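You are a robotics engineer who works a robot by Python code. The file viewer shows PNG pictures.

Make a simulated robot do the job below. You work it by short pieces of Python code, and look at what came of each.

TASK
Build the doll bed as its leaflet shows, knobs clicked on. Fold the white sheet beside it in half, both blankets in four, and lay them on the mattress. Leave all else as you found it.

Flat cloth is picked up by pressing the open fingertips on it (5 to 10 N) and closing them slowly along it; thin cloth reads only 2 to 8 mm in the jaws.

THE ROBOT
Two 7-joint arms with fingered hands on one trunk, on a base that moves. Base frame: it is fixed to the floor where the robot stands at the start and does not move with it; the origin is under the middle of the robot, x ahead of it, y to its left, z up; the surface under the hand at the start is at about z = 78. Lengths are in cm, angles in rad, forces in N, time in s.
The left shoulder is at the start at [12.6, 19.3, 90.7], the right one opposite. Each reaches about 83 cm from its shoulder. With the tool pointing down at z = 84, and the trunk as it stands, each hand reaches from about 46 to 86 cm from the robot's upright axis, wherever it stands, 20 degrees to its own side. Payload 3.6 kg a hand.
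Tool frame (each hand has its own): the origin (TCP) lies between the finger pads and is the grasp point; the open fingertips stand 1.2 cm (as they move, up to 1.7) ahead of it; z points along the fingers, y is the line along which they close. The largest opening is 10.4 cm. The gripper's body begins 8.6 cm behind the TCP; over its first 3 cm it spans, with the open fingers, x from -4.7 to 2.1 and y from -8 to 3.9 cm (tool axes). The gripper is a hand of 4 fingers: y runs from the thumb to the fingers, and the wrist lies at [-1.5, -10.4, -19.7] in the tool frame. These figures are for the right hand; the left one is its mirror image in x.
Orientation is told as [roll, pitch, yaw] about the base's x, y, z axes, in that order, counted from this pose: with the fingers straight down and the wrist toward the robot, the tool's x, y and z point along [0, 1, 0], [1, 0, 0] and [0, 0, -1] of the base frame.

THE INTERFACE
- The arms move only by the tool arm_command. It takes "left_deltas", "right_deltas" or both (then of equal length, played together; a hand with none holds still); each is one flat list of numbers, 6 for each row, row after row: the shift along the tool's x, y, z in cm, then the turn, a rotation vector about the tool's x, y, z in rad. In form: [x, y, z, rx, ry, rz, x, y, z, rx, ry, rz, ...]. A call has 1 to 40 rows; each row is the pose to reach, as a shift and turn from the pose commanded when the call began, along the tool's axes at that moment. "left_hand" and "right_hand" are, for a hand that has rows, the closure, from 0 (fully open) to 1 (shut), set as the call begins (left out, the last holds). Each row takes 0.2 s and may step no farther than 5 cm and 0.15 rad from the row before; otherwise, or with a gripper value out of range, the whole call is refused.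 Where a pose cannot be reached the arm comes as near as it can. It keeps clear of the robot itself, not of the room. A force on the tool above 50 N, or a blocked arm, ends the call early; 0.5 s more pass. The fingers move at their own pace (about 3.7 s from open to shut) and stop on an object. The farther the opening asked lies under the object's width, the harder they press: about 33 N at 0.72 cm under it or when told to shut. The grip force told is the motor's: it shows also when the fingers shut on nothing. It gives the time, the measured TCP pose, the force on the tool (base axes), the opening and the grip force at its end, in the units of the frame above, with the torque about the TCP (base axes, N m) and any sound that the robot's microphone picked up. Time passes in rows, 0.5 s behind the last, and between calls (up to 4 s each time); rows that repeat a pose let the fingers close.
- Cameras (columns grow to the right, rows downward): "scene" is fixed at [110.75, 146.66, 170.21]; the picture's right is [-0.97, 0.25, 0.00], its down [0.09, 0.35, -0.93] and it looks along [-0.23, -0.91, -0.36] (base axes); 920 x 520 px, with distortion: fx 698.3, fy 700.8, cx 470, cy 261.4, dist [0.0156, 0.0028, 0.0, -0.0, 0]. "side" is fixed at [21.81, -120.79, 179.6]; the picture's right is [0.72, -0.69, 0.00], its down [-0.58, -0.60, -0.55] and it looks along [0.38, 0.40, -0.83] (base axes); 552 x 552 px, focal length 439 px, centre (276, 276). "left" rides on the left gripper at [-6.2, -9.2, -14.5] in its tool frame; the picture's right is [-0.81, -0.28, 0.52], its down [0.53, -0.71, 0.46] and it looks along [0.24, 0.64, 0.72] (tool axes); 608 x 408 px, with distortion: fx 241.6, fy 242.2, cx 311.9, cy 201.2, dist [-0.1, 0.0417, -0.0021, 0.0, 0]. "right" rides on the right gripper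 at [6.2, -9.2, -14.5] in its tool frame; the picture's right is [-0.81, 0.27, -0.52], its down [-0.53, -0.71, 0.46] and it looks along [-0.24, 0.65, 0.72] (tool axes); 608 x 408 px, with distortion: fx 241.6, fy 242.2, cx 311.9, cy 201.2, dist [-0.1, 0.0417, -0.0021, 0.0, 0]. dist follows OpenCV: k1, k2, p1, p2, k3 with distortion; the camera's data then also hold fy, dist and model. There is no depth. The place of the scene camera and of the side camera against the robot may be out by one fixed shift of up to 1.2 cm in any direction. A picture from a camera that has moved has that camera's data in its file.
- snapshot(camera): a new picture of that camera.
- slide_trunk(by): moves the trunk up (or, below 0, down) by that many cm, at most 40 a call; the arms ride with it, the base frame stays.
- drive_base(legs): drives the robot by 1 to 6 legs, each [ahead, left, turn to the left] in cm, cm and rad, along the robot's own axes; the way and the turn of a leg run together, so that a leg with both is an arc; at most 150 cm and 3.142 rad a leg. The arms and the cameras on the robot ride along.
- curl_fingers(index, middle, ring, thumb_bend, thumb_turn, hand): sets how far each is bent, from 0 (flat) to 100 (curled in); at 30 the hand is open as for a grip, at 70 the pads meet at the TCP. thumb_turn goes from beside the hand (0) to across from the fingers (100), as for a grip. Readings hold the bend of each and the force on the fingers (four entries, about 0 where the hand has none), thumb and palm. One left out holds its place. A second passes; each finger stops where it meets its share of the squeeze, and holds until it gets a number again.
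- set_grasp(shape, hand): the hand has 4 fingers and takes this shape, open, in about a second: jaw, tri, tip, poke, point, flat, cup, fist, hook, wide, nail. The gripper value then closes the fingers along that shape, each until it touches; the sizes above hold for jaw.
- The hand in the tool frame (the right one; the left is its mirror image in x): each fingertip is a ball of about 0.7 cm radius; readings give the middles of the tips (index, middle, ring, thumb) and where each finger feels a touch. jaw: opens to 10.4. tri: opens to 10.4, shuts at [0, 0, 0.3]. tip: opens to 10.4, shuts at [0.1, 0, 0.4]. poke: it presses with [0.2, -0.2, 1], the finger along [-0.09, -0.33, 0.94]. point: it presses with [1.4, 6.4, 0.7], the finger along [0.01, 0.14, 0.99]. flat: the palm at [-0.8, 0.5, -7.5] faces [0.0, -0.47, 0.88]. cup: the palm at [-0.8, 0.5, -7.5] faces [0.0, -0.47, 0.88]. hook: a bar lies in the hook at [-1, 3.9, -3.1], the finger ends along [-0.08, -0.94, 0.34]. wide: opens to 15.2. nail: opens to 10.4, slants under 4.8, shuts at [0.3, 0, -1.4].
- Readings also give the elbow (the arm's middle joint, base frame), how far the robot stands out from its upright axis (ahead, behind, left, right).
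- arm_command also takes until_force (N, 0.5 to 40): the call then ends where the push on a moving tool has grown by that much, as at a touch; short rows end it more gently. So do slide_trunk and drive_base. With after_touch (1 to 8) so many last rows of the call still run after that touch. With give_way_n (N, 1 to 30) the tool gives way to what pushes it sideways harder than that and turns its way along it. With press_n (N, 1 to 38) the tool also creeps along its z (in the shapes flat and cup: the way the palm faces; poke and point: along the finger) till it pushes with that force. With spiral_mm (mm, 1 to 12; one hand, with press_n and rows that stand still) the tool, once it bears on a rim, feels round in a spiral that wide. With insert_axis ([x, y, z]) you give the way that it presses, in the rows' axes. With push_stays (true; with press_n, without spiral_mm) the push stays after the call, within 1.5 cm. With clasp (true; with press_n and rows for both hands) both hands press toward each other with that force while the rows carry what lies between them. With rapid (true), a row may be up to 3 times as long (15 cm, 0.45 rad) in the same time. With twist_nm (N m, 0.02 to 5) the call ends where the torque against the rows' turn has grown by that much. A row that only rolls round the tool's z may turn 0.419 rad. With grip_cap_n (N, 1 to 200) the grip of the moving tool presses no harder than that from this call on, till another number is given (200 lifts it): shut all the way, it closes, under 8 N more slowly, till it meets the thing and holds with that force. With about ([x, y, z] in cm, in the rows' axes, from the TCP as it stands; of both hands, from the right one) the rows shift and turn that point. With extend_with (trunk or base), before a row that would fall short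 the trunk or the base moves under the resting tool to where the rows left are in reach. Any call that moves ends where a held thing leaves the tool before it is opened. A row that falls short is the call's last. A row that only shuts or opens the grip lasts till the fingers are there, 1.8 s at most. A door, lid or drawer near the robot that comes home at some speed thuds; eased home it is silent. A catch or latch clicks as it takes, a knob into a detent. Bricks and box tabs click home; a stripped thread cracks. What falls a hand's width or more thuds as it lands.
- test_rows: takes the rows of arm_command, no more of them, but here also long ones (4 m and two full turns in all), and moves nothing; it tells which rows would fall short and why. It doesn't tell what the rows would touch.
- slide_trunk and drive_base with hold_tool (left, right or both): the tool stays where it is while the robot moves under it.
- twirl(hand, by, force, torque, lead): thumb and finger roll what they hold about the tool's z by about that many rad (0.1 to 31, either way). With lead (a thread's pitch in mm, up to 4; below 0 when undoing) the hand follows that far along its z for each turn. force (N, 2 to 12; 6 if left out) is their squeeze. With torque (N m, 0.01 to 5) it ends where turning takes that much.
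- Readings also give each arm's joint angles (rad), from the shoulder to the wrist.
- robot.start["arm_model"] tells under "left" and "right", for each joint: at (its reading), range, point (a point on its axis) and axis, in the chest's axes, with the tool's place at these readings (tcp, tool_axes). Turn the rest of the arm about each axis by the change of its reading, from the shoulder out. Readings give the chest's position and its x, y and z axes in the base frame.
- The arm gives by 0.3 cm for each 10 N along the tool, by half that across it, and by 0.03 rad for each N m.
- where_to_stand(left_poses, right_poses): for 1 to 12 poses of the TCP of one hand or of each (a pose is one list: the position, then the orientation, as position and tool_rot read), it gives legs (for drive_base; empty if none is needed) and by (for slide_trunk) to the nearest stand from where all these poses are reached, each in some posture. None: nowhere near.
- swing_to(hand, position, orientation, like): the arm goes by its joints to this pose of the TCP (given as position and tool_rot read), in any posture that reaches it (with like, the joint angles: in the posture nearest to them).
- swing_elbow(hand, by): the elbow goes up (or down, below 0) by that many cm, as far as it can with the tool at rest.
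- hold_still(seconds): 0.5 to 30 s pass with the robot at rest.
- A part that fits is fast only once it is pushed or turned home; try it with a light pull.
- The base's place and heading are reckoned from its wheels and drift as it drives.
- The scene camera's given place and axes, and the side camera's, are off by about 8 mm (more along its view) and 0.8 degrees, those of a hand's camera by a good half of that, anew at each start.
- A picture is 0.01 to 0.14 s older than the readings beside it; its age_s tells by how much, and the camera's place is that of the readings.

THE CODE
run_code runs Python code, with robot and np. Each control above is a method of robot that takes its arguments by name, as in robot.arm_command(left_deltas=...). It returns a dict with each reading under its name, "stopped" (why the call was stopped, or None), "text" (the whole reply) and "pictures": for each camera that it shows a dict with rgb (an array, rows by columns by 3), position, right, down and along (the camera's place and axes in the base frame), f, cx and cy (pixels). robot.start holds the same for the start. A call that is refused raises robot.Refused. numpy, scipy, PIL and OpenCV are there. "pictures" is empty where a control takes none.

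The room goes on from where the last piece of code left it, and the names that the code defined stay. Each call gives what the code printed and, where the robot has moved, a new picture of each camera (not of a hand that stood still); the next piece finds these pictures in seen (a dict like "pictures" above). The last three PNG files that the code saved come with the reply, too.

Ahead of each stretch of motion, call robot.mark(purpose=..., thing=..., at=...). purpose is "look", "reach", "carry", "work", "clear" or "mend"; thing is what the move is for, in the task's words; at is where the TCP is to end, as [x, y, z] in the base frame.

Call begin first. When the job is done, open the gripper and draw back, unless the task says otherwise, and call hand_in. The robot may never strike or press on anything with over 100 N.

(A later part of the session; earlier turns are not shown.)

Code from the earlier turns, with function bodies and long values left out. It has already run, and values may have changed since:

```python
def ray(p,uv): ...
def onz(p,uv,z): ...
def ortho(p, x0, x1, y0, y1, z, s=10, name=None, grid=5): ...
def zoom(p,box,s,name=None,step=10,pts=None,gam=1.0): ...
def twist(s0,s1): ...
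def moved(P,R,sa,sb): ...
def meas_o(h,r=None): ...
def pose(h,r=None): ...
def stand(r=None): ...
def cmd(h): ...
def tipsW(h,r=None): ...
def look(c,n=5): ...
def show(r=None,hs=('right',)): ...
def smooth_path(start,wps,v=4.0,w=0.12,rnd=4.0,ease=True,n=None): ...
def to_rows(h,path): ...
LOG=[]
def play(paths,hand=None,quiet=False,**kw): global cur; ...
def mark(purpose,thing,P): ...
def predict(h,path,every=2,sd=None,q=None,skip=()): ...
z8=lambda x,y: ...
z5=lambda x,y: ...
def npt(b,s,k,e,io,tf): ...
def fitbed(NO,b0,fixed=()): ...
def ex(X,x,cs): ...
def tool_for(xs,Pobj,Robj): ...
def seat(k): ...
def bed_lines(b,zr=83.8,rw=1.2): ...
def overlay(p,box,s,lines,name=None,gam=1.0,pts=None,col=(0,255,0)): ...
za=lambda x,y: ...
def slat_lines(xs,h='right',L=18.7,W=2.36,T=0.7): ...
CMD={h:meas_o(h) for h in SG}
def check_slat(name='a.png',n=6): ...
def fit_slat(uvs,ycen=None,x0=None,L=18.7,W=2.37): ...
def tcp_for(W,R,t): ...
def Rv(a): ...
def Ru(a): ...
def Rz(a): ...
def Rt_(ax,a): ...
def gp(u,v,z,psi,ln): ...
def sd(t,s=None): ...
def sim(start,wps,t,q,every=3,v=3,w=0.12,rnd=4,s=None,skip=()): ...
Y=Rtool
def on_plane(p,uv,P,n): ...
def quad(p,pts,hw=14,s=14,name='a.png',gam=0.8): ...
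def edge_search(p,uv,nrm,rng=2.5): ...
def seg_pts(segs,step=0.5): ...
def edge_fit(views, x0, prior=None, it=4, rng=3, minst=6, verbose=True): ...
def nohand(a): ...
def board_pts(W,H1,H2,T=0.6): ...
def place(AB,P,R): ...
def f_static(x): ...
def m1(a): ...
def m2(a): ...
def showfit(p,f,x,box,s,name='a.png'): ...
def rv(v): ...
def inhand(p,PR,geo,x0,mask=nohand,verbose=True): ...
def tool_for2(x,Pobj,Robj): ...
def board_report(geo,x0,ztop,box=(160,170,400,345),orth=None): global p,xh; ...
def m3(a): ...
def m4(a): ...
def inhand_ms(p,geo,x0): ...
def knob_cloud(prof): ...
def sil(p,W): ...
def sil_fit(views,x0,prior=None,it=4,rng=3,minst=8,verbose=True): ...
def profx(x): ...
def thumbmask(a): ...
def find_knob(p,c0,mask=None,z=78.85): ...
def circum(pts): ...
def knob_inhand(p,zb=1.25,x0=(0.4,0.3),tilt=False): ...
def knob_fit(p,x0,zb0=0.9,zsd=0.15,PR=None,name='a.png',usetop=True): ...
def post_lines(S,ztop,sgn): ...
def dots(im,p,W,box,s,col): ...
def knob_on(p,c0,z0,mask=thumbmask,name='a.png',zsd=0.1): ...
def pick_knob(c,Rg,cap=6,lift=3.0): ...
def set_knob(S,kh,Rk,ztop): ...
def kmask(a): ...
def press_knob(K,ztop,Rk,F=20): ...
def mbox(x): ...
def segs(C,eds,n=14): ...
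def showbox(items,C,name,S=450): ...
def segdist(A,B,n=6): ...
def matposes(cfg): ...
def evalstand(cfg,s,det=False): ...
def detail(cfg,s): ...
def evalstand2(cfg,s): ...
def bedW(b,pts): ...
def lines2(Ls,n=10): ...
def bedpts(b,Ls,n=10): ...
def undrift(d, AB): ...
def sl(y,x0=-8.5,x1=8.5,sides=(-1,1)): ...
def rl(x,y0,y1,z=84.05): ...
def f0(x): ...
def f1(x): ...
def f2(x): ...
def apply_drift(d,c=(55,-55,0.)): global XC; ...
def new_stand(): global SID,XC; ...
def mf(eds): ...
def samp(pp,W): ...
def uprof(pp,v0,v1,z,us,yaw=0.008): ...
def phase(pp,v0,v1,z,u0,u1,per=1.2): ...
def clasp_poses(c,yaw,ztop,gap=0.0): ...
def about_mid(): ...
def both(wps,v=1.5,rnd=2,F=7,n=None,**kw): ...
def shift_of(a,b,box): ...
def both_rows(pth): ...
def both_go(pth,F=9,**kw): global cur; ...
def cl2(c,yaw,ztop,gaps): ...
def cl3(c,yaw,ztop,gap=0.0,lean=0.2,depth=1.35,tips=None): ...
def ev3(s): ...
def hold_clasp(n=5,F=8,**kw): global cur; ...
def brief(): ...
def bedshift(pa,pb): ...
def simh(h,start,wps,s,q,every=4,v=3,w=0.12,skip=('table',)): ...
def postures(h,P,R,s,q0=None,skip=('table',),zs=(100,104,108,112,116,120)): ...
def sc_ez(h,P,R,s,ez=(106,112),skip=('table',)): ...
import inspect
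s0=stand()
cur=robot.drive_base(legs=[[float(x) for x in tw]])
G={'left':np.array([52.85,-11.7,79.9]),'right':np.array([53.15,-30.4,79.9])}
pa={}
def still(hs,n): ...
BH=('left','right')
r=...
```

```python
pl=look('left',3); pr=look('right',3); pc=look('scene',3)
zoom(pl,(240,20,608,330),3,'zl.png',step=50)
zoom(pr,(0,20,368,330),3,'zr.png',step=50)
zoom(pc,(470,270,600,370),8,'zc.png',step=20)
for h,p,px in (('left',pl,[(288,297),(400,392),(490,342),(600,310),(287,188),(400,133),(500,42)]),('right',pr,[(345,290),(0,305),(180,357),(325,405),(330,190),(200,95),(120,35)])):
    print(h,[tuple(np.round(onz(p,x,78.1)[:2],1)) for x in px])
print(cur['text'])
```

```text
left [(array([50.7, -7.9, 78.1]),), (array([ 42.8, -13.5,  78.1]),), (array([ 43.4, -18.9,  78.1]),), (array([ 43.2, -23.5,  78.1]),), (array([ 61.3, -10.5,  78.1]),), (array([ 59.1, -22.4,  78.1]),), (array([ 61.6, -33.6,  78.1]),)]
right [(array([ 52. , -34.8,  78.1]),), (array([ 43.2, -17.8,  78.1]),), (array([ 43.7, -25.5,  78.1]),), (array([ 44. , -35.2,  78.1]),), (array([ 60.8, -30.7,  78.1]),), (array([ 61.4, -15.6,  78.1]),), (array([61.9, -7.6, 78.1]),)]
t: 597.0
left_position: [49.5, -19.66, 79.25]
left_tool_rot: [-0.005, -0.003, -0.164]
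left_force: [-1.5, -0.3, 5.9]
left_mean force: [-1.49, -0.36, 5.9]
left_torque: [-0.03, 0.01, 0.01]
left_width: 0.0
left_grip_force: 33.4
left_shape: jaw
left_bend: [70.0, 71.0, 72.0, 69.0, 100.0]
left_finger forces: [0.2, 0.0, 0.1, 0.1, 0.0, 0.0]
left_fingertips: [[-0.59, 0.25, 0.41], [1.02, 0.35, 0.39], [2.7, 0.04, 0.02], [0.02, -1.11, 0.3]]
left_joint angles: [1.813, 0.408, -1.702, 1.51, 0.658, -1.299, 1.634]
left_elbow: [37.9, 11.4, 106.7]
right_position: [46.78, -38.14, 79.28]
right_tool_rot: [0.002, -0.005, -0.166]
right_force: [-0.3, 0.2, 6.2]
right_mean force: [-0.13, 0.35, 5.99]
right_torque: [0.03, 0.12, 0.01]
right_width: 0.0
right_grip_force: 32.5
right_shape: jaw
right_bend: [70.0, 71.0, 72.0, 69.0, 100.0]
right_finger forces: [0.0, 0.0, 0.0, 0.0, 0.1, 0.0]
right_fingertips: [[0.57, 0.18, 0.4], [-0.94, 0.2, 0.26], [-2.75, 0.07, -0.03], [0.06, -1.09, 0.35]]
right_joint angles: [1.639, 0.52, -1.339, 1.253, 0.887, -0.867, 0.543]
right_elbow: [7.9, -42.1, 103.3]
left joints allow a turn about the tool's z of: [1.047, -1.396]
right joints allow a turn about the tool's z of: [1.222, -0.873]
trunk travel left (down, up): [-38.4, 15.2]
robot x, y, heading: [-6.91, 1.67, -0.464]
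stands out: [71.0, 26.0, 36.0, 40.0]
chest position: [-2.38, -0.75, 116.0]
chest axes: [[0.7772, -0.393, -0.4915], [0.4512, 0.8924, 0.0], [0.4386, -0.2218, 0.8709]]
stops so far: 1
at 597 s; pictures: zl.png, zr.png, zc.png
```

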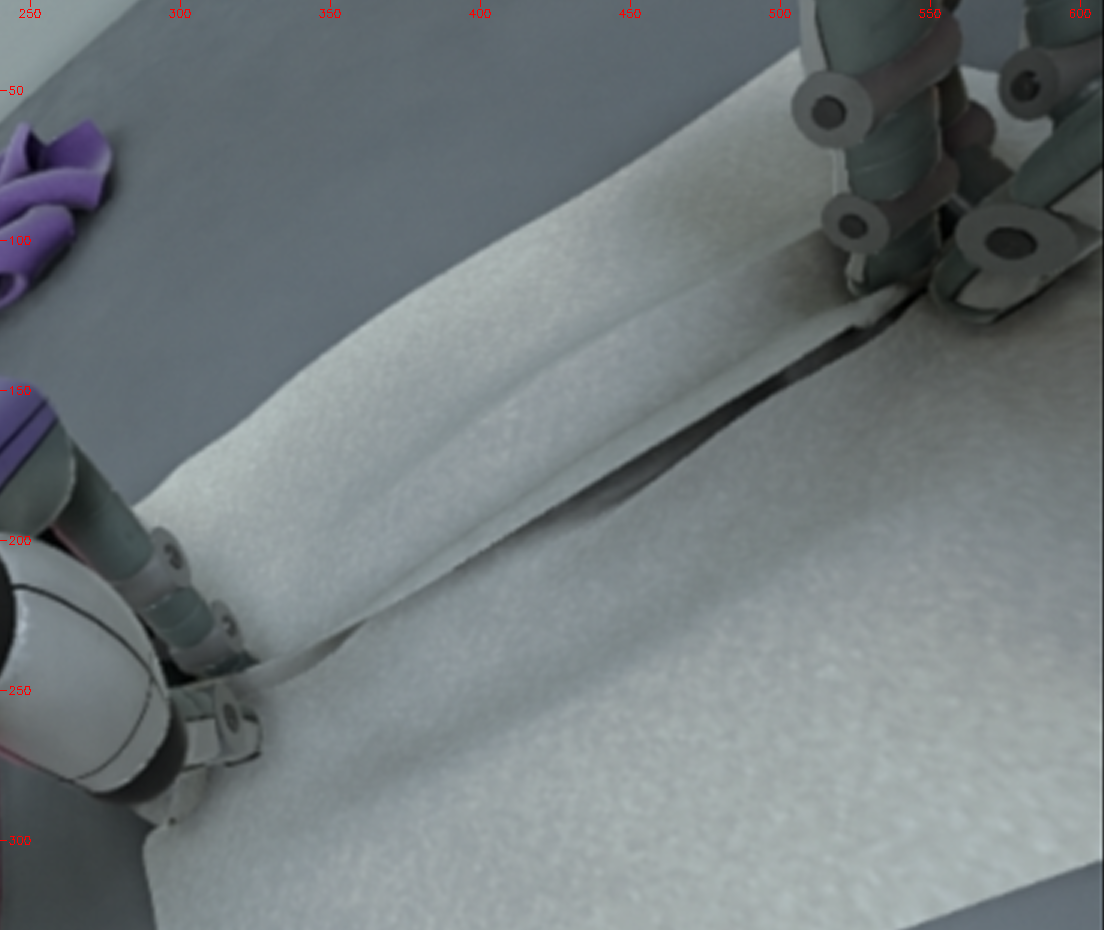

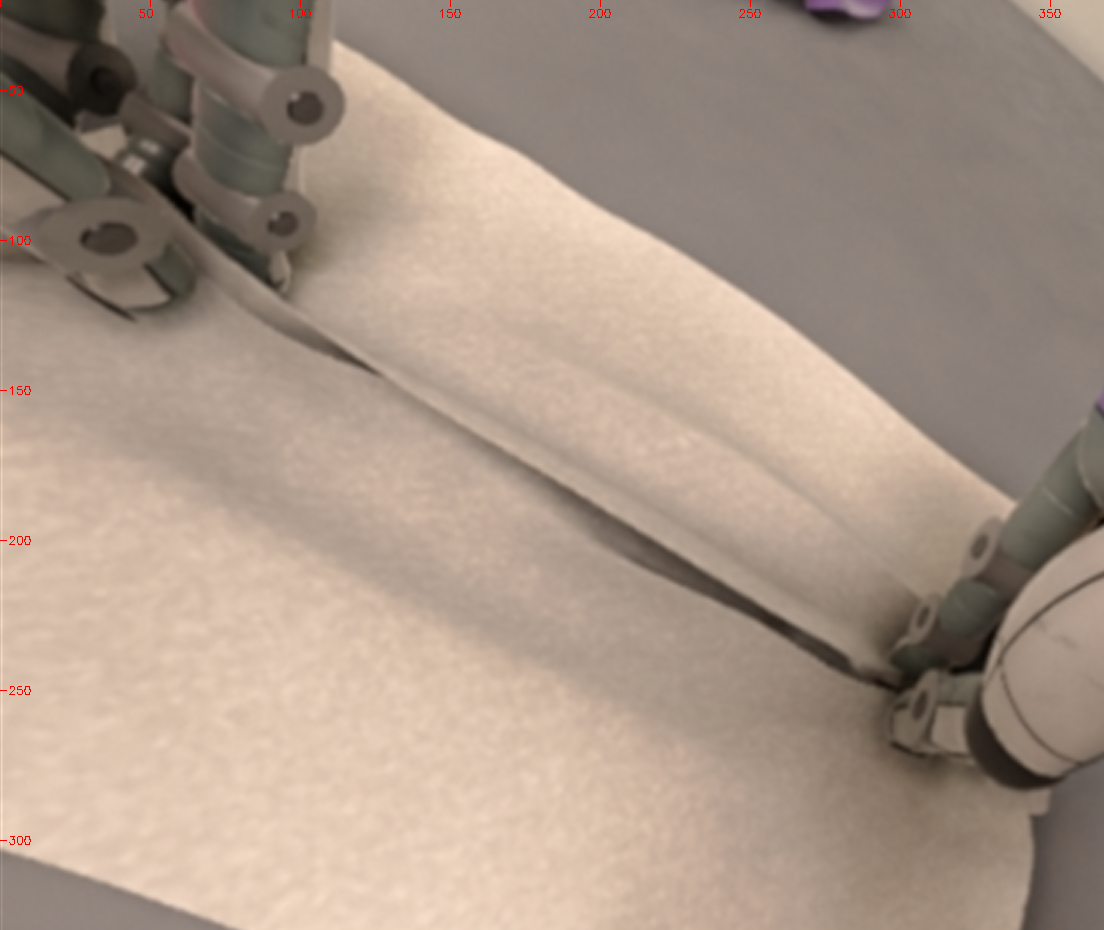

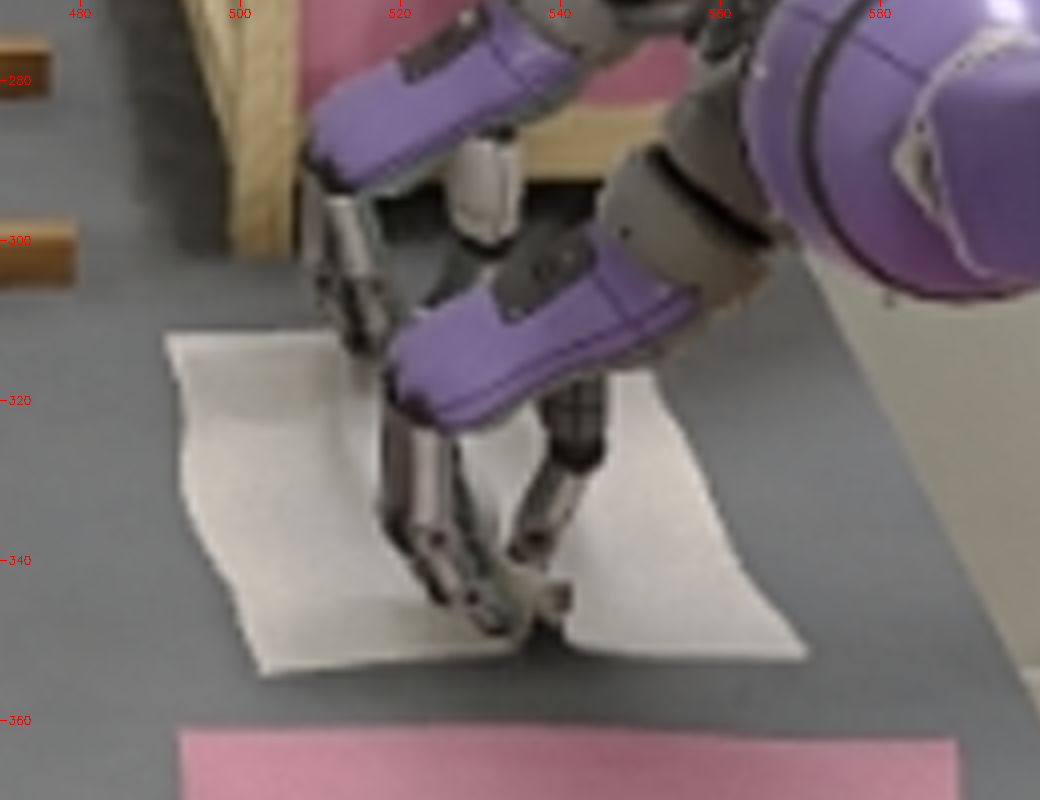

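```python
for h in BH: CMD[h]=meas_o(h)
pa={}
for h in BH:
    P=pose(h)[0]
    pa[h]=smooth_path(cmd(h),[(P+[0,0,12],Y(0)),(np.array([52.9,P[1],111.5]),Y(0,0.3))],v=2.2,n=20)
    print(h,len(pa[h])); predict(h,pa[h],every=4,skip=('table',))
print(robot.test_rows(left_deltas=to_rows('left',pa['left']),right_deltas=to_rows('right',pa['right']))['text'])
```

```text
left 20
0 [ 52.74 -11.68  79.52] [ 1.8   0.4  -1.72  1.5   0.68 -1.29  1.64] elb [ 36.08  17.   107.25] room 22.6 self 8.4 dq 0.02 cam [-9.   3.1]
4 [ 52.74 -11.68  85.54] [ 1.91  0.43 -1.7   1.59  0.78 -1.37  1.61] elb [ 36.75  17.72 110.77] room 22.8 self 8.4 dq 0.04 cam [-8.7  3.8]
8 [ 52.75 -11.68  93.41] [ 2.06  0.45 -1.66  1.66  0.89 -1.47  1.57] elb [ 37.02  18.29 115.11] room 24.6 self 8.2 dq 0.03 cam [-8.2  4.7]
12 [ 52.82 -11.68 101.27] [ 2.17  0.46 -1.6   1.74  0.89 -1.58  1.57] elb [ 36.79  18.62 118.66] room 27.7 self 8.2 dq 0.03 cam [-7.7  5.5]
16 [ 52.88 -11.68 109.04] [ 2.28  0.45 -1.53  1.76  0.89 -1.67  1.53] elb [ 36.24  18.52 121.96] room 31.6 self 8.3 dq 0.03 cam [-7.1  6.2]
19 [ 52.9  -11.68 111.5 ] [ 2.31  0.44 -1.51  1.75  0.89 -1.69  1.5 ] elb [ 36.01  18.42 122.95] room 33.0 self 8.3 dq 0.00 cam [-6.9  6.5]
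right 20
0 [ 53.11 -30.36  79.55] [ 1.62  0.53 -1.36  1.26  0.9  -0.86  0.55] elb [ 15.42 -40.81 103.88] room 3.1 self 10.0 dq 0.03 cam [-5.   8.1]
4 [ 53.11 -30.36  85.57] [ 1.72  0.57 -1.35  1.35  0.97 -0.97  0.56] elb [ 15.54 -42.02 106.77] room 5.6 self 10.3 dq 0.04 cam [-4.7  8.2]
8 [ 53.09 -30.36  93.43] [ 1.86  0.61 -1.34  1.44  1.05 -1.08  0.58] elb [ 15.47 -43.19 110.57] room 10.5 self 10.5 dq 0.04 cam [-4.5  8.3]
12 [ 53.01 -30.36 101.28] [ 1.98  0.68 -1.34  1.55  1.07 -1.09  0.64] elb [ 14.3  -44.61 113.99] room 15.6 self 11.0 dq 0.03 cam [-4.9  8.1]
16 [ 52.93 -30.36 109.04] [ 2.11  0.71 -1.34  1.6   1.1  -1.1   0.67] elb [ 13.32 -45.3  117.43] room 20.7 self 11.3 dq 0.03 cam [-5.1  8. ]
19 [ 52.9  -30.36 111.5 ] [ 2.16  0.72 -1.34  1.61  1.11 -1.09  0.67] elb [ 13.03 -45.39 118.52] room 22.3 self 11.4 dq 0.00 cam [-5.1  8. ]
every row is in reach
left fingertips at the last pose, as now bent (base frame): [[50.1, -20.5, 110.8], [50.4, -18.8, 110.8], [50.3, -17.2, 111.1], [48.9, -19.7, 110.5]]
right fingertips at the last pose, as now bent (base frame): [[47.2, -37.5, 110.8], [46.9, -39.0, 110.9], [46.3, -40.8, 111.2], [45.8, -37.9, 110.6]]
at 597 s; pictures: scene, side
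```

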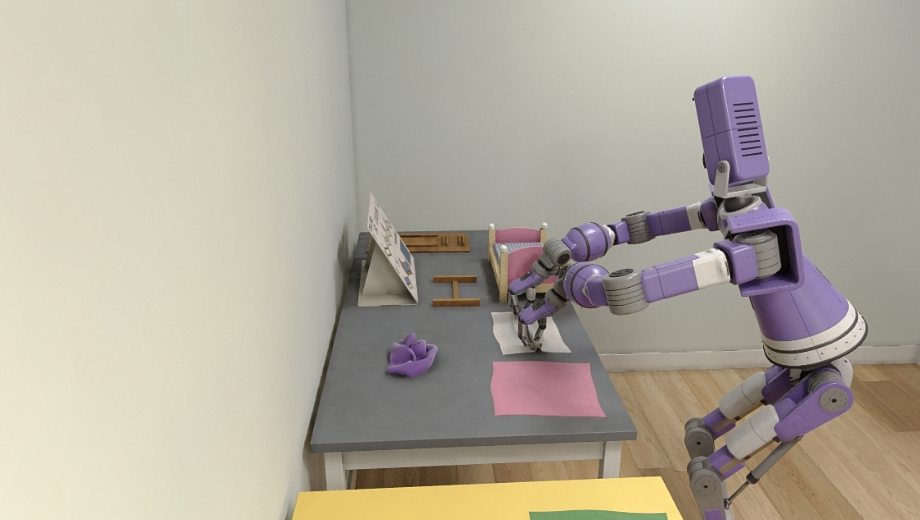

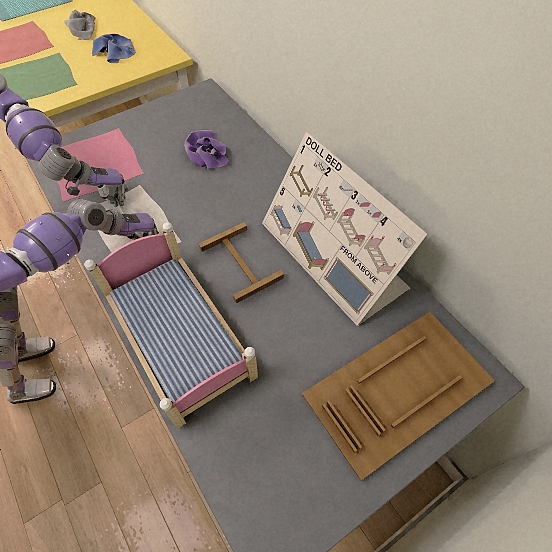

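```python
mark('work','white sheet',(52.9,-21,111.5))
r=play(pa)
pc=look('scene',3); zoom(pc,(440,130,620,380),4,'zc.png',step=20)
```

```text
t 601.4 stopped: None | trunk 24.0
 left P [ 53.02 -11.73 111.14] rpy [ 0.002 -0.295 -0.003] F [-0.26 -0.25 -0.5 ] Tq [-0.03 -0.06  0.  ] w 0.00 g 33.1 ff [0.0, 0.1, 0.0, 0.0, 0.1, 0.1]
   q [ 2.31  0.45 -1.48  1.76  0.86 -1.71  1.49] elb [ 36.45  18.29 122.  ] camfore [-6.7  6.7]
 right P [ 53.09 -30.33 111.18] rpy [-0.007 -0.293  0.   ] F [0.28 0.15 0.5 ] Tq [0.02 0.11 0.03] w 0.00 g 32.9 ff [0.1, 0.0, 0.1, 0.0, 0.0, 0.1]
   q [ 2.05  0.67 -1.12  1.6   1.02 -1.21  0.61] elb [ 14.39 -44.73 115.3 ] camfore [-4.3  8.5]
  > left joints allow a turn about the tool's z of: [2.793, -1.92]
  > right joints allow a turn about the tool's z of: [1.396, -1.571]
  > stops so far: 1
at 601 s; pictures: scene, right, left, side, zc.png
```

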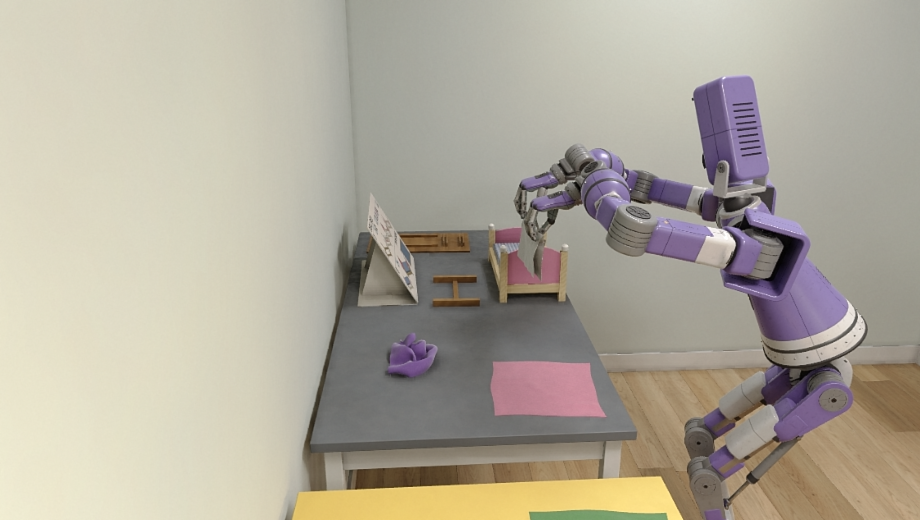

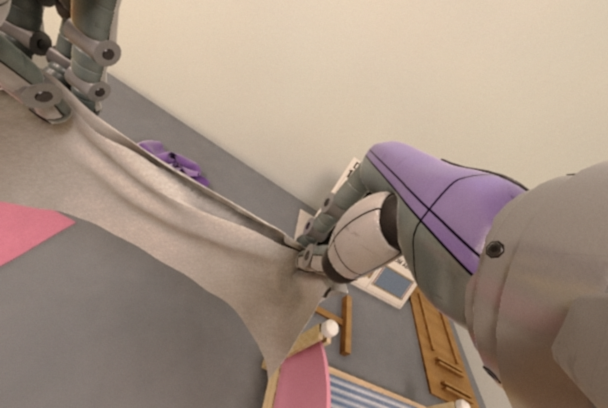

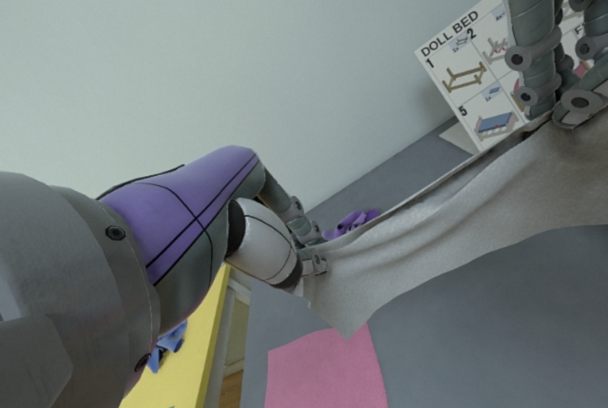

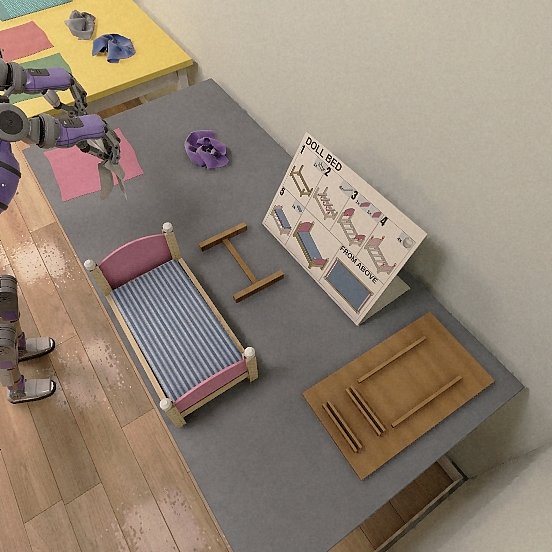

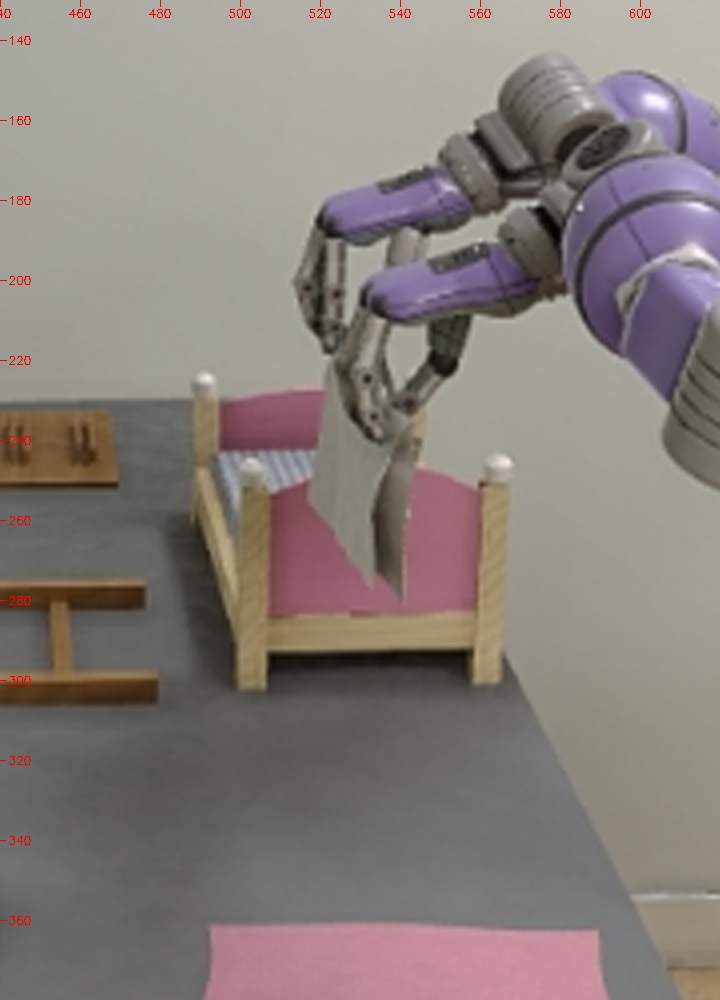

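```python
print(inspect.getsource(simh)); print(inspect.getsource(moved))
print('low corners', on_plane(pc,(540.5,280),[0,1,0],-6.8) if False else '')
for px in [(540.5,280),(533,277)]:
    o,d=ray(pc,px); t=(-6.8-o[1])/d[1]; print(o+t*d)
s0=stand()
def laywps(v): return [(np.array([56,v,99.]),Y(0,0.3)),(np.array([55.5,v,96.]),Y(0,0.3)),(np.array([44.3,v,87.2]),Y(0,0.3)),(np.array([42,v,95.]),Y(0,0.3))]
for s in [(s0[0],s0[1]-41.2,s0[2],s0[3]),(s0[0],s0[1]-48,s0[2],s0[3])]:
    print('stand',np.round(s,2))
    for h,v in (('left',-52.9),('right',-71.5)):
        P,R=moved(*pose(h),s0,s); print(h,P)
        simh(h,(P,R),laywps(v),s,np.array(cur[h+'_joint angles']),every=3)
```

```text
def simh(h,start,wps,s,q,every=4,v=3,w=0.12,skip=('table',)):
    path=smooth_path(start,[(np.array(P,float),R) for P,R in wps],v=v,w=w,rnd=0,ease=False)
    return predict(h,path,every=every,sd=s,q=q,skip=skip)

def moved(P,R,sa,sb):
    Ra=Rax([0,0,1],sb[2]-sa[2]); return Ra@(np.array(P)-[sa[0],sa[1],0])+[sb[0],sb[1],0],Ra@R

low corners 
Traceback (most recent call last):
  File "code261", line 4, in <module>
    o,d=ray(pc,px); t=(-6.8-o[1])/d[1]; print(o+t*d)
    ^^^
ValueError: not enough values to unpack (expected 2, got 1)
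at 601 s; pictures: none, as the robot has not moved
```

```python
s0=stand()
def laywps(v): return [(np.array([56,v,99.]),Y(0,0.3)),(np.array([55.5,v,96.]),Y(0,0.3)),(np.array([44.3,v,87.2]),Y(0,0.3)),(np.array([42,v,95.]),Y(0,0.3))]
for s in [(s0[0],s0[1]-41.2,s0[2],s0[3]),(s0[0],s0[1]-48,s0[2],s0[3])]:
    print('stand',np.round(s,2))
    for h,v in (('left',-52.9),('right',-71.5)):
        P,R=moved(*pose(h),s0,s); print(h,P)
        simh(h,(P,R),laywps(v),s,np.array(cur[h+'_joint angles']),every=2)
```

```text
stand [ -6.43 -41.19  -0.3   23.98]
left [ 53.02 -52.93 111.14]
0 [ 53.71 -52.92 108.31] [ 2.23  0.45 -1.51  1.76  0.81 -1.67  1.51] elb [ 36.52 -22.73 120.57] room 19.3 self 8.2 dq 0.09 cam [-7.1  6.3]
2 [ 55.1  -52.91 102.64] [ 2.13  0.46 -1.57  1.75  0.7  -1.6   1.56] elb [ 36.91 -22.58 117.45] room 14.3 self 8.3 dq 0.05 cam [-7.6  5.7]
4 [ 55.66 -52.9   96.95] [ 2.02  0.46 -1.61  1.73  0.59 -1.54  1.61] elb [ 36.98 -22.64 114.17] room 9.3 self 8.4 dq 0.06 cam [-8.   5.1]
6 [ 51.67 -52.9   92.99] [ 1.98  0.45 -1.69  1.85  0.53 -1.61  1.75] elb [ 36.91 -22.74 112.7 ] room 6.4 self 8.5 dq 0.07 cam [-7.8  5.3]
8 [ 47.08 -52.9   89.38] [ 1.93  0.42 -1.77  1.96  0.47 -1.7   1.89] elb [ 36.77 -23.58 110.97] room 3.7 self 8.3 dq 0.07 cam [-7.3  6. ]
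10 [ 43.65 -52.9   89.4 ] [ 1.92  0.4  -1.78  2.06  0.48 -1.8   1.97] elb [ 36.78 -24.45 110.83] room 3.6 self 8.0 dq 0.05 cam [-6.7  6.7]
12 [ 42.  -52.9  95. ] [ 2.03  0.39 -1.71  2.14  0.63 -1.89  1.97] elb [ 37.06 -24.8  114.34] room 7.2 self 7.6 dq 0.08 cam [-6.   7.3]
right [ 53.09 -71.53 111.18]
0 [ 53.77 -71.53 108.34] [ 1.96  0.68 -1.16  1.6   0.98 -1.15  0.62] elb [ 14.19 -85.9  114.14] room 22.0 self 11.1 dq 0.08 cam [-4.6  8.3]
2 [ 55.12 -71.51 102.66] [ 1.84  0.66 -1.16  1.58  0.88 -1.05  0.63] elb [ 14.33 -85.45 110.94] room 17.3 self 11.1 dq 0.06 cam [-5.   8.1]
4 [ 55.66 -71.5   96.96] [ 1.73  0.65 -1.17  1.55  0.78 -0.96  0.65] elb [ 13.96 -85.03 107.9 ] room 12.9 self 11.1 dq 0.06 cam [-5.4  7.8]
6 [ 51.67 -71.5   92.99] [ 1.6   0.75 -1.16  1.73  0.67 -0.95  0.75] elb [ 10.57 -86.71 105.57] room 9.3 self 12.3 dq 0.10 cam [-6.   7.4]
8 [ 47.09 -71.5   89.39] [ 1.46  0.85 -1.14  1.89  0.56 -0.93  0.84] elb [  6.62 -88.11 103.68] room 5.6 self 13.4 dq 0.08 cam [-6.5  6.9]
10 [ 43.65 -71.5   89.4 ] [ 1.4   0.94 -1.11  2.03  0.52 -0.96  0.89] elb [  3.9  -89.22 103.74] room 5.7 self 14.2 dq 0.07 cam [-6.7  6.7]
12 [ 42.  -71.5  95. ] [ 1.51  1.   -1.08  2.14  0.66 -1.06  0.88] elb [  3.42 -90.38 106.56] room 10.4 self 14.8 dq 0.07 cam [-6.5  6.9]
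stand [ -6.43 -47.99  -0.3   23.98]
left [ 53.02 -59.73 111.14]
0 [ 53.61 -58.37 108.73] [ 2.23  0.49 -1.5   1.8   0.82 -1.68  1.5 ] elb [ 36.41 -28.24 120.57] room 19.3 self 8.7 dq 0.08 cam [-7.   6.4]
2 [ 54.8  -55.65 103.9 ] [ 2.12  0.59 -1.52  1.86  0.71 -1.62  1.52] elb [ 36.38 -25.43 117.33] room 15.2 self 9.8 dq 0.06 cam [-7.4  6. ]
4 [ 55.98 -52.94  99.07] [ 2.07  0.67 -1.61  1.9   0.63 -1.51  1.56] elb [ 35.82 -22.83 115.59] room 11.1 self 10.9 dq 0.05 cam [-8.   5.1]
6 [ 53.5  -52.9   94.43] [ 1.99  0.68 -1.66  1.98  0.53 -1.54  1.67] elb [ 35.73 -22.69 113.31] room 7.4 self 11.0 dq 0.07 cam [-8.1  4.9]
8 [ 49.04 -52.9   90.93] [ 1.94  0.66 -1.75  2.1   0.45 -1.62  1.81] elb [ 35.71 -23.03 111.9 ] room 4.9 self 11.0 dq 0.07 cam [-7.8  5.4]
10 [ 44.59 -52.9   87.43] [ 1.88  0.62 -1.83  2.19  0.37 -1.72  1.94] elb [ 35.73 -24.12 109.96] room 3.1 self 10.7 dq 0.06 cam [-7.2  6.2]
12 [ 42.8  -52.9   92.28] [ 1.98  0.62 -1.78  2.3   0.5  -1.82  1.95] elb [ 36.14 -24.34 112.8 ] room 5.2 self 10.4 dq 0.08 cam [-6.5  6.9]
13 [ 42.  -52.9  95. ] [ 2.04  0.62 -1.74  2.34  0.59 -1.86  1.95] elb [ 36.26 -24.52 114.56] room 7.2 self 9.8 dq 0.09 cam [-6.2  7.1]
right [ 53.09 -78.33 111.18]
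0 [ 53.67 -76.98 108.76] [ 1.99  0.66 -1.18  1.62  0.97 -1.17  0.66] elb [ 14.64 -92.34 114.61] room 22.4 self 10.8 dq 0.06 cam [-4.8  8.2]
2 [ 54.82 -74.26 103.92] [ 1.91  0.61 -1.22  1.63  0.85 -1.11  0.75] elb [ 15.75 -91.2  112.31] room 18.3 self 10.3 dq 0.06 cam [-5.6  7.6]
4 [ 55.98 -71.54  99.08] [ 1.84  0.54 -1.28  1.6   0.73 -1.06  0.84] elb [ 16.92 -89.64 110.11] room 14.4 self 9.8 dq 0.06 cam [-6.3  7.1]
6 [ 53.51 -71.5   94.43] [ 1.73  0.6  -1.3   1.71  0.62 -1.03  0.93] elb [ 15.   -90.77 107.46] room 11.2 self 10.6 dq 0.09 cam [-6.8  6.6]
8 [ 49.05 -71.5   90.93] [ 1.63  0.7  -1.32  1.89  0.5  -1.05  1.03] elb [ 11.92 -92.55 105.46] room 7.0 self 11.7 dq 0.08 cam [-7.3  6. ]
10 [ 44.59 -71.5   87.43] [ 1.52  0.79 -1.34  2.03  0.36 -1.06  1.11] elb [  8.67 -93.82 103.58] room 4.3 self 12.7 dq 0.07 cam [-7.7  5.5]
12 [ 42.8  -71.5   92.28] [ 1.61  0.84 -1.31  2.15  0.47 -1.15  1.11] elb [  8.31 -95.03 106.16] room 8.0 self 13.2 dq 0.07 cam [-7.5  5.8]
13 [ 42.  -71.5  95. ] [ 1.68  0.86 -1.3   2.2   0.55 -1.2   1.11] elb [  8.26 -95.53 107.72] room 10.4 self 13.4 dq 0.07 cam [-7.4  5.9]
at 601 s; pictures: none, as the robot has not moved
```

```python
def drive_to(S):
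    global cur
    tw=twist(stand(),S); print('twist',np.round(tw,3))
    cur=robot.drive_base(legs=[[float(x) for x in tw]]); LOG.append(cur['text'])
    new_stand()
    for h in BH: CMD[h]=meas_o(h)
    show(hs=BH); print(np.round(stand(),3))
print([on_plane(pc,px,[0,-6.8,0],np.array([0,1.,0])) for px in [(540.5,280),(533,277)]])
mark('carry','white sheet',(53,-62.2,111))
drive_to((s0[0]+1,s0[1]-41.5,s0[2],s0[3]))
```

```text
[array([ 51.79,  -6.8 , 100.08]), array([ 53.84,  -6.8 , 100.99])]
twist [ 13.13 -39.38   0.  ]
t 605.5 stopped: None | trunk 24.0
 left P [ 53.82 -54.81 111.13] rpy [ 0.002 -0.295 -0.007] F [-0.28 -0.15 -0.6 ] Tq [-0.02 -0.05  0.  ] w 0.00 g 33.3 ff [0.1, 0.0, 0.0, 0.1, 0.1, 0.0]
   q [ 2.31  0.45 -1.48  1.76  0.86 -1.71  1.49] elb [ 37.29 -24.76 122.  ] camfore [-6.7  6.7]
 right P [ 53.82 -73.39 111.16] rpy [-0.007 -0.291 -0.003] F [ 0.87 -0.35  0.7 ] Tq [0.07 0.17 0.08] w 0.00 g 33.2 ff [0.0, 0.0, 0.1, 0.0, 0.1, 0.1]
   q [ 2.05  0.67 -1.12  1.6   1.02 -1.21  0.6 ] elb [ 15.1 -87.7 115.2] camfore [-4.2  8.5]
  > stops so far: 1
[ -6.   -42.65  -0.3   23.98]
at 606 s; pictures: scene, right, left, side
```

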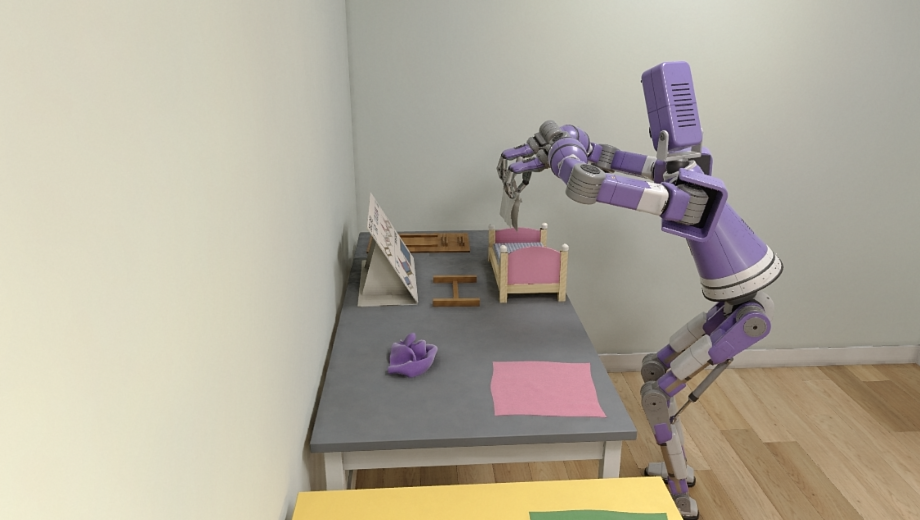

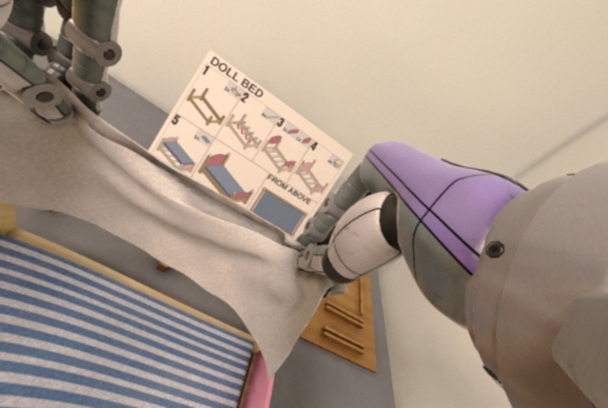

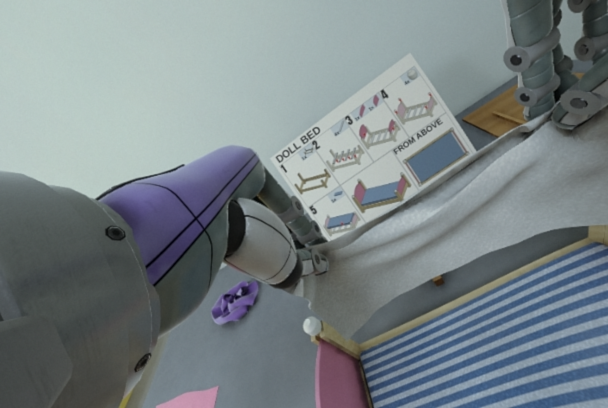

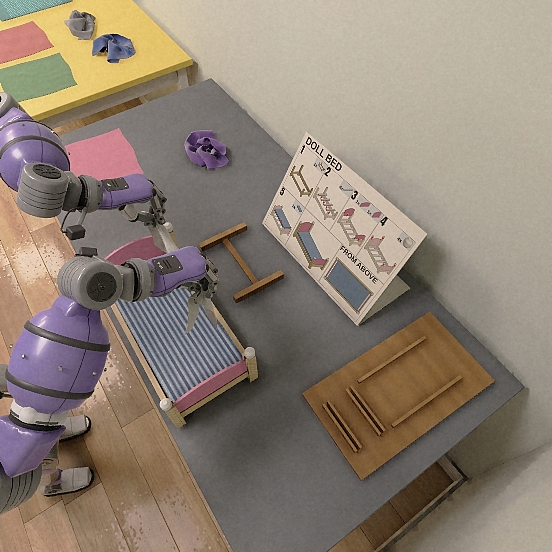

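```python
pl=look('left',3); pr=look('right',3); ps=look('side',3)
ortho(pl,35,65,-85,-38,85.6,s=18,name='ol.png',grid=2.5)
ortho(pr,35,65,-85,-38,85.6,s=18,name='or.png',grid=2.5)
print('knob BL', onz(pl,[(312.5,326)],96.4), 'expected (57.54,-43.52)')
zoom(pl,(270,290,400,400),7,'zl.png',step=10)
```

```text
knob BL [[ 57.16 -44.96  96.4 ]] expected (57.54,-43.52)
at 606 s; pictures: ol.png, or.png, zl.png
```

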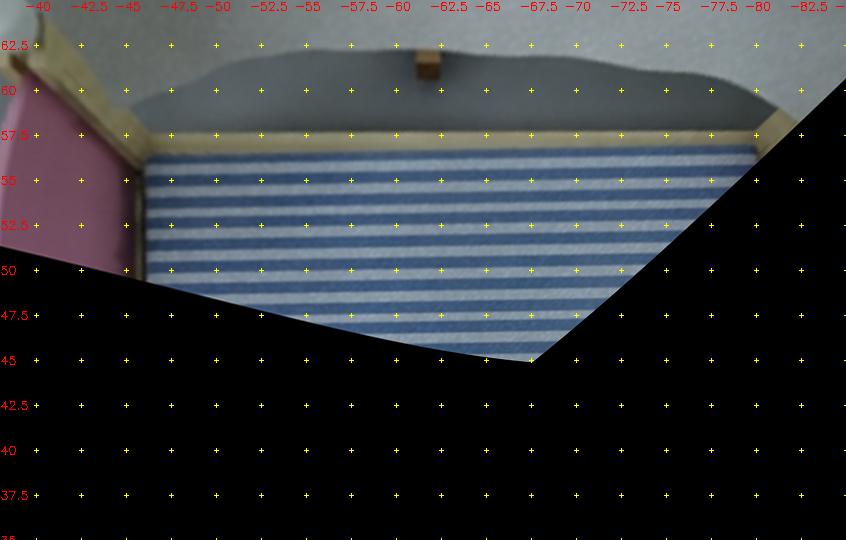

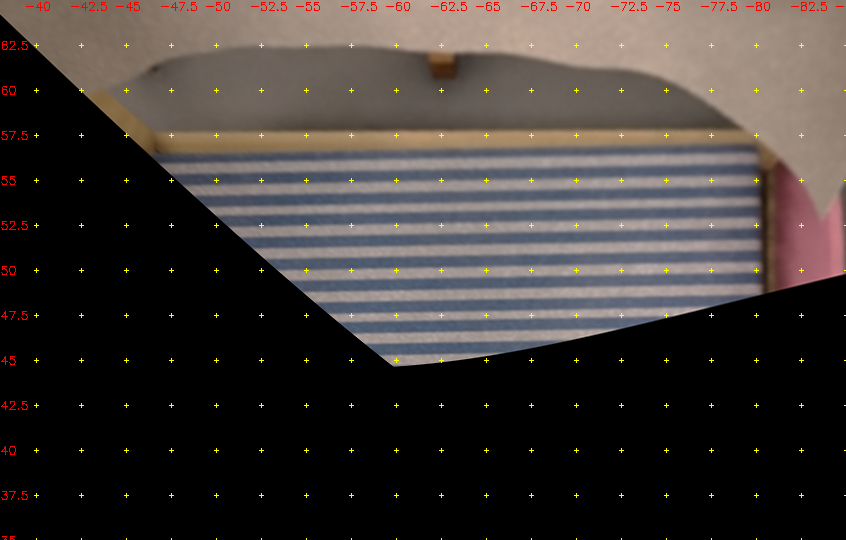

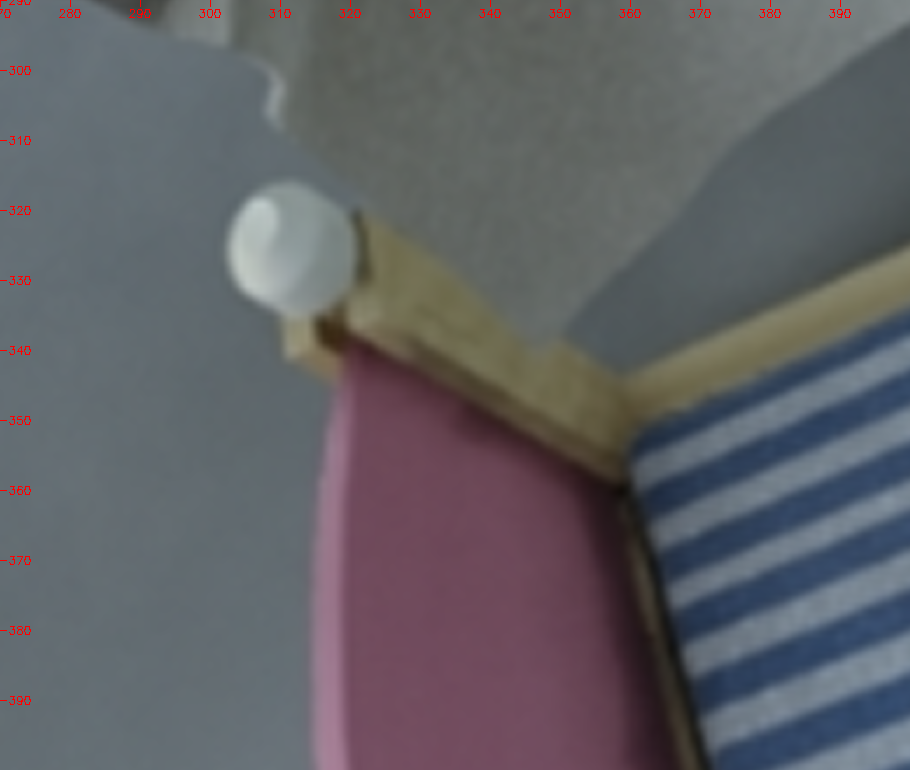

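```python
apply_drift([0.0,1.0,0.0])
for h in BH: CMD[h]=meas_o(h)
pa={}
for h,dv in (('left',9.3),('right',-9.3)):
    v=-62.2+dv
    pa[h]=smooth_path(cmd(h),[(np.array([57.2,v,99.]),Y(0,0.3)),(np.array([56.0,v,96.2]),Y(0,0.3)),(np.array([44.3,v,87.4]),Y(0,0.4))],v=1.4,rnd=2)
n=max(len(p) for p in pa.values()); print(n)
for h in BH: predict(h,pa[h],every=6,skip=('table',))
pa={h:list(p)+[p[-1]]*(n-len(p)) for h,p in pa.items()}
t=robot.test_rows(left_deltas=to_rows('left',pa['left']),right_deltas=to_rows('right',pa['right']))['text']; print(t[:200])
if t.startswith('every row is in reach'):
    mark('carry','white sheet',(44.3,-62.2,87.4))
    r=play(pa)
    pc=look('scene',3); zoom(pc,(460,170,620,320),6,'zc.png',step=20)
```

```text
27
0 [ 53.86 -53.8  110.99] [ 2.27  0.44 -1.48  1.73  0.86 -1.69  1.48] elb [ 36.76 -23.73 121.98] room 21.4 self 8.1 dq 0.04 cam [-6.8  6.6]
6 [ 55.49 -53.36 105.12] [ 2.18  0.46 -1.55  1.74  0.75 -1.61  1.53] elb [ 37.25 -23.06 118.95] room 16.7 self 8.3 dq 0.02 cam [-7.4  5.9]
12 [ 56.47 -52.9   97.3 ] [ 2.04  0.48 -1.62  1.74  0.61 -1.53  1.61] elb [ 37.45 -22.68 114.66] room 9.6 self 8.6 dq 0.03 cam [-8.  5.]
18 [ 50.39 -52.9   91.98] [ 1.87  0.47 -1.63  1.94  0.4  -1.7   1.75] elb [ 37.   -22.76 109.77] room 5.0 self 8.9 dq 0.04 cam [-7.3  6.1]
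24 [ 44.75 -52.9   87.74] [ 1.69  0.42 -1.66  2.05  0.18 -1.87  1.82] elb [ 35.73 -23.78 104.65] room 2.2 self 8.8 dq 0.02 cam [-6.2  7.1]
26 [ 44.3 -52.9  87.4] [ 1.68  0.42 -1.66  2.06  0.17 -1.88  1.82] elb [ 35.58 -23.88 104.21] room 2.2 self 8.8 dq 0.00 cam [-6.1  7.2]
0 [ 53.86 -72.38 111.02] [ 2.    0.66 -1.12  1.58  1.02 -1.2   0.59] elb [ 14.83 -86.15 115.19] room 23.8 self 10.8 dq 0.04 cam [-4.1  8.5]
6 [ 55.5  -71.95 105.14] [ 1.87  0.63 -1.12  1.56  0.91 -1.11  0.6 ] elb [ 15.21 -85.58 111.67] room 18.8 self 10.8 dq 0.03 cam [-4.6  8.3]
12 [ 56.48 -71.5   97.32] [ 1.71  0.61 -1.12  1.54  0.77 -0.99  0.63] elb [ 14.87 -84.82 107.31] room 12.6 self 10.8 dq 0.03 cam [-5.1  8. ]
18 [ 50.4  -71.5   91.99] [ 1.5   0.78 -1.1   1.82  0.56 -0.94  0.8 ] elb [  9.03 -87.52 103.64] room 7.7 self 12.6 dq 0.05 cam [-6.2  7.1]
24 [ 44.75 -71.5   87.74] [ 1.27  0.91 -1.06  2.02  0.33 -0.87  0.94] elb [  3.29 -88.86 101.26] room 4.1 self 13.9 dq 0.03 cam [-7.1  6.3]
26 [ 44.3 -71.5  87.4] [ 1.25  0.92 -1.05  2.03  0.31 -0.87  0.95] elb [  2.82 -88.92 101.1 ] room 4.0 self 14.0 dq 0.01 cam [-7.1  6.3]
every row is in reach
left fingertips at the last pose, as now bent (base frame): [[34.5, -60.7, 87.1], [34.7, -58.9, 87.2], [34.6, -57.3, 87.4], [33.3, -59.8, 86.7]]
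right fingertips at the last pose
t 611.6 stopped: None | trunk 24.0
 left P [ 44.36 -52.97  87.48] rpy [ 0.004 -0.4   -0.002] F [ 0.87 -0.35  1.8 ] Tq [-0.02 -0.04  0.01] w 0.00 g 33.7 ff [0.0, 0.0, 0.0, 0.0, 2.0, 0.1]
   q [ 1.87  0.4  -1.83  2.08  0.29 -1.87  1.99] elb [ 37.44 -25.26 108.1 ] camfore [-6.2  7.2]
 right P [ 44.37 -71.49  87.52] rpy [ 0.    -0.403  0.   ] F [ 1.58 -0.33  3.2 ] Tq [0.04 0.15 0.06] w 0.00 g 32.8 ff [0.0, 0.0, 0.0, 0.0, 0.0, 0.1]
   q [ 1.38  0.95 -1.18  2.05  0.28 -0.86  1.05] elb [  3.69 -90.04 102.7 ] camfore [-7.6  5.7]
  > left_touch: [-, -, -, [-0.3, -1.52, 1.21]]
  > left joints allow a turn about the tool's z of: [1.745, -0.873]
  > right joints allow a turn about the tool's z of: [2.094, -0.698]
  > stops so far: 1
at 612 s; pictures: scene, right, left, side, zc.png
```

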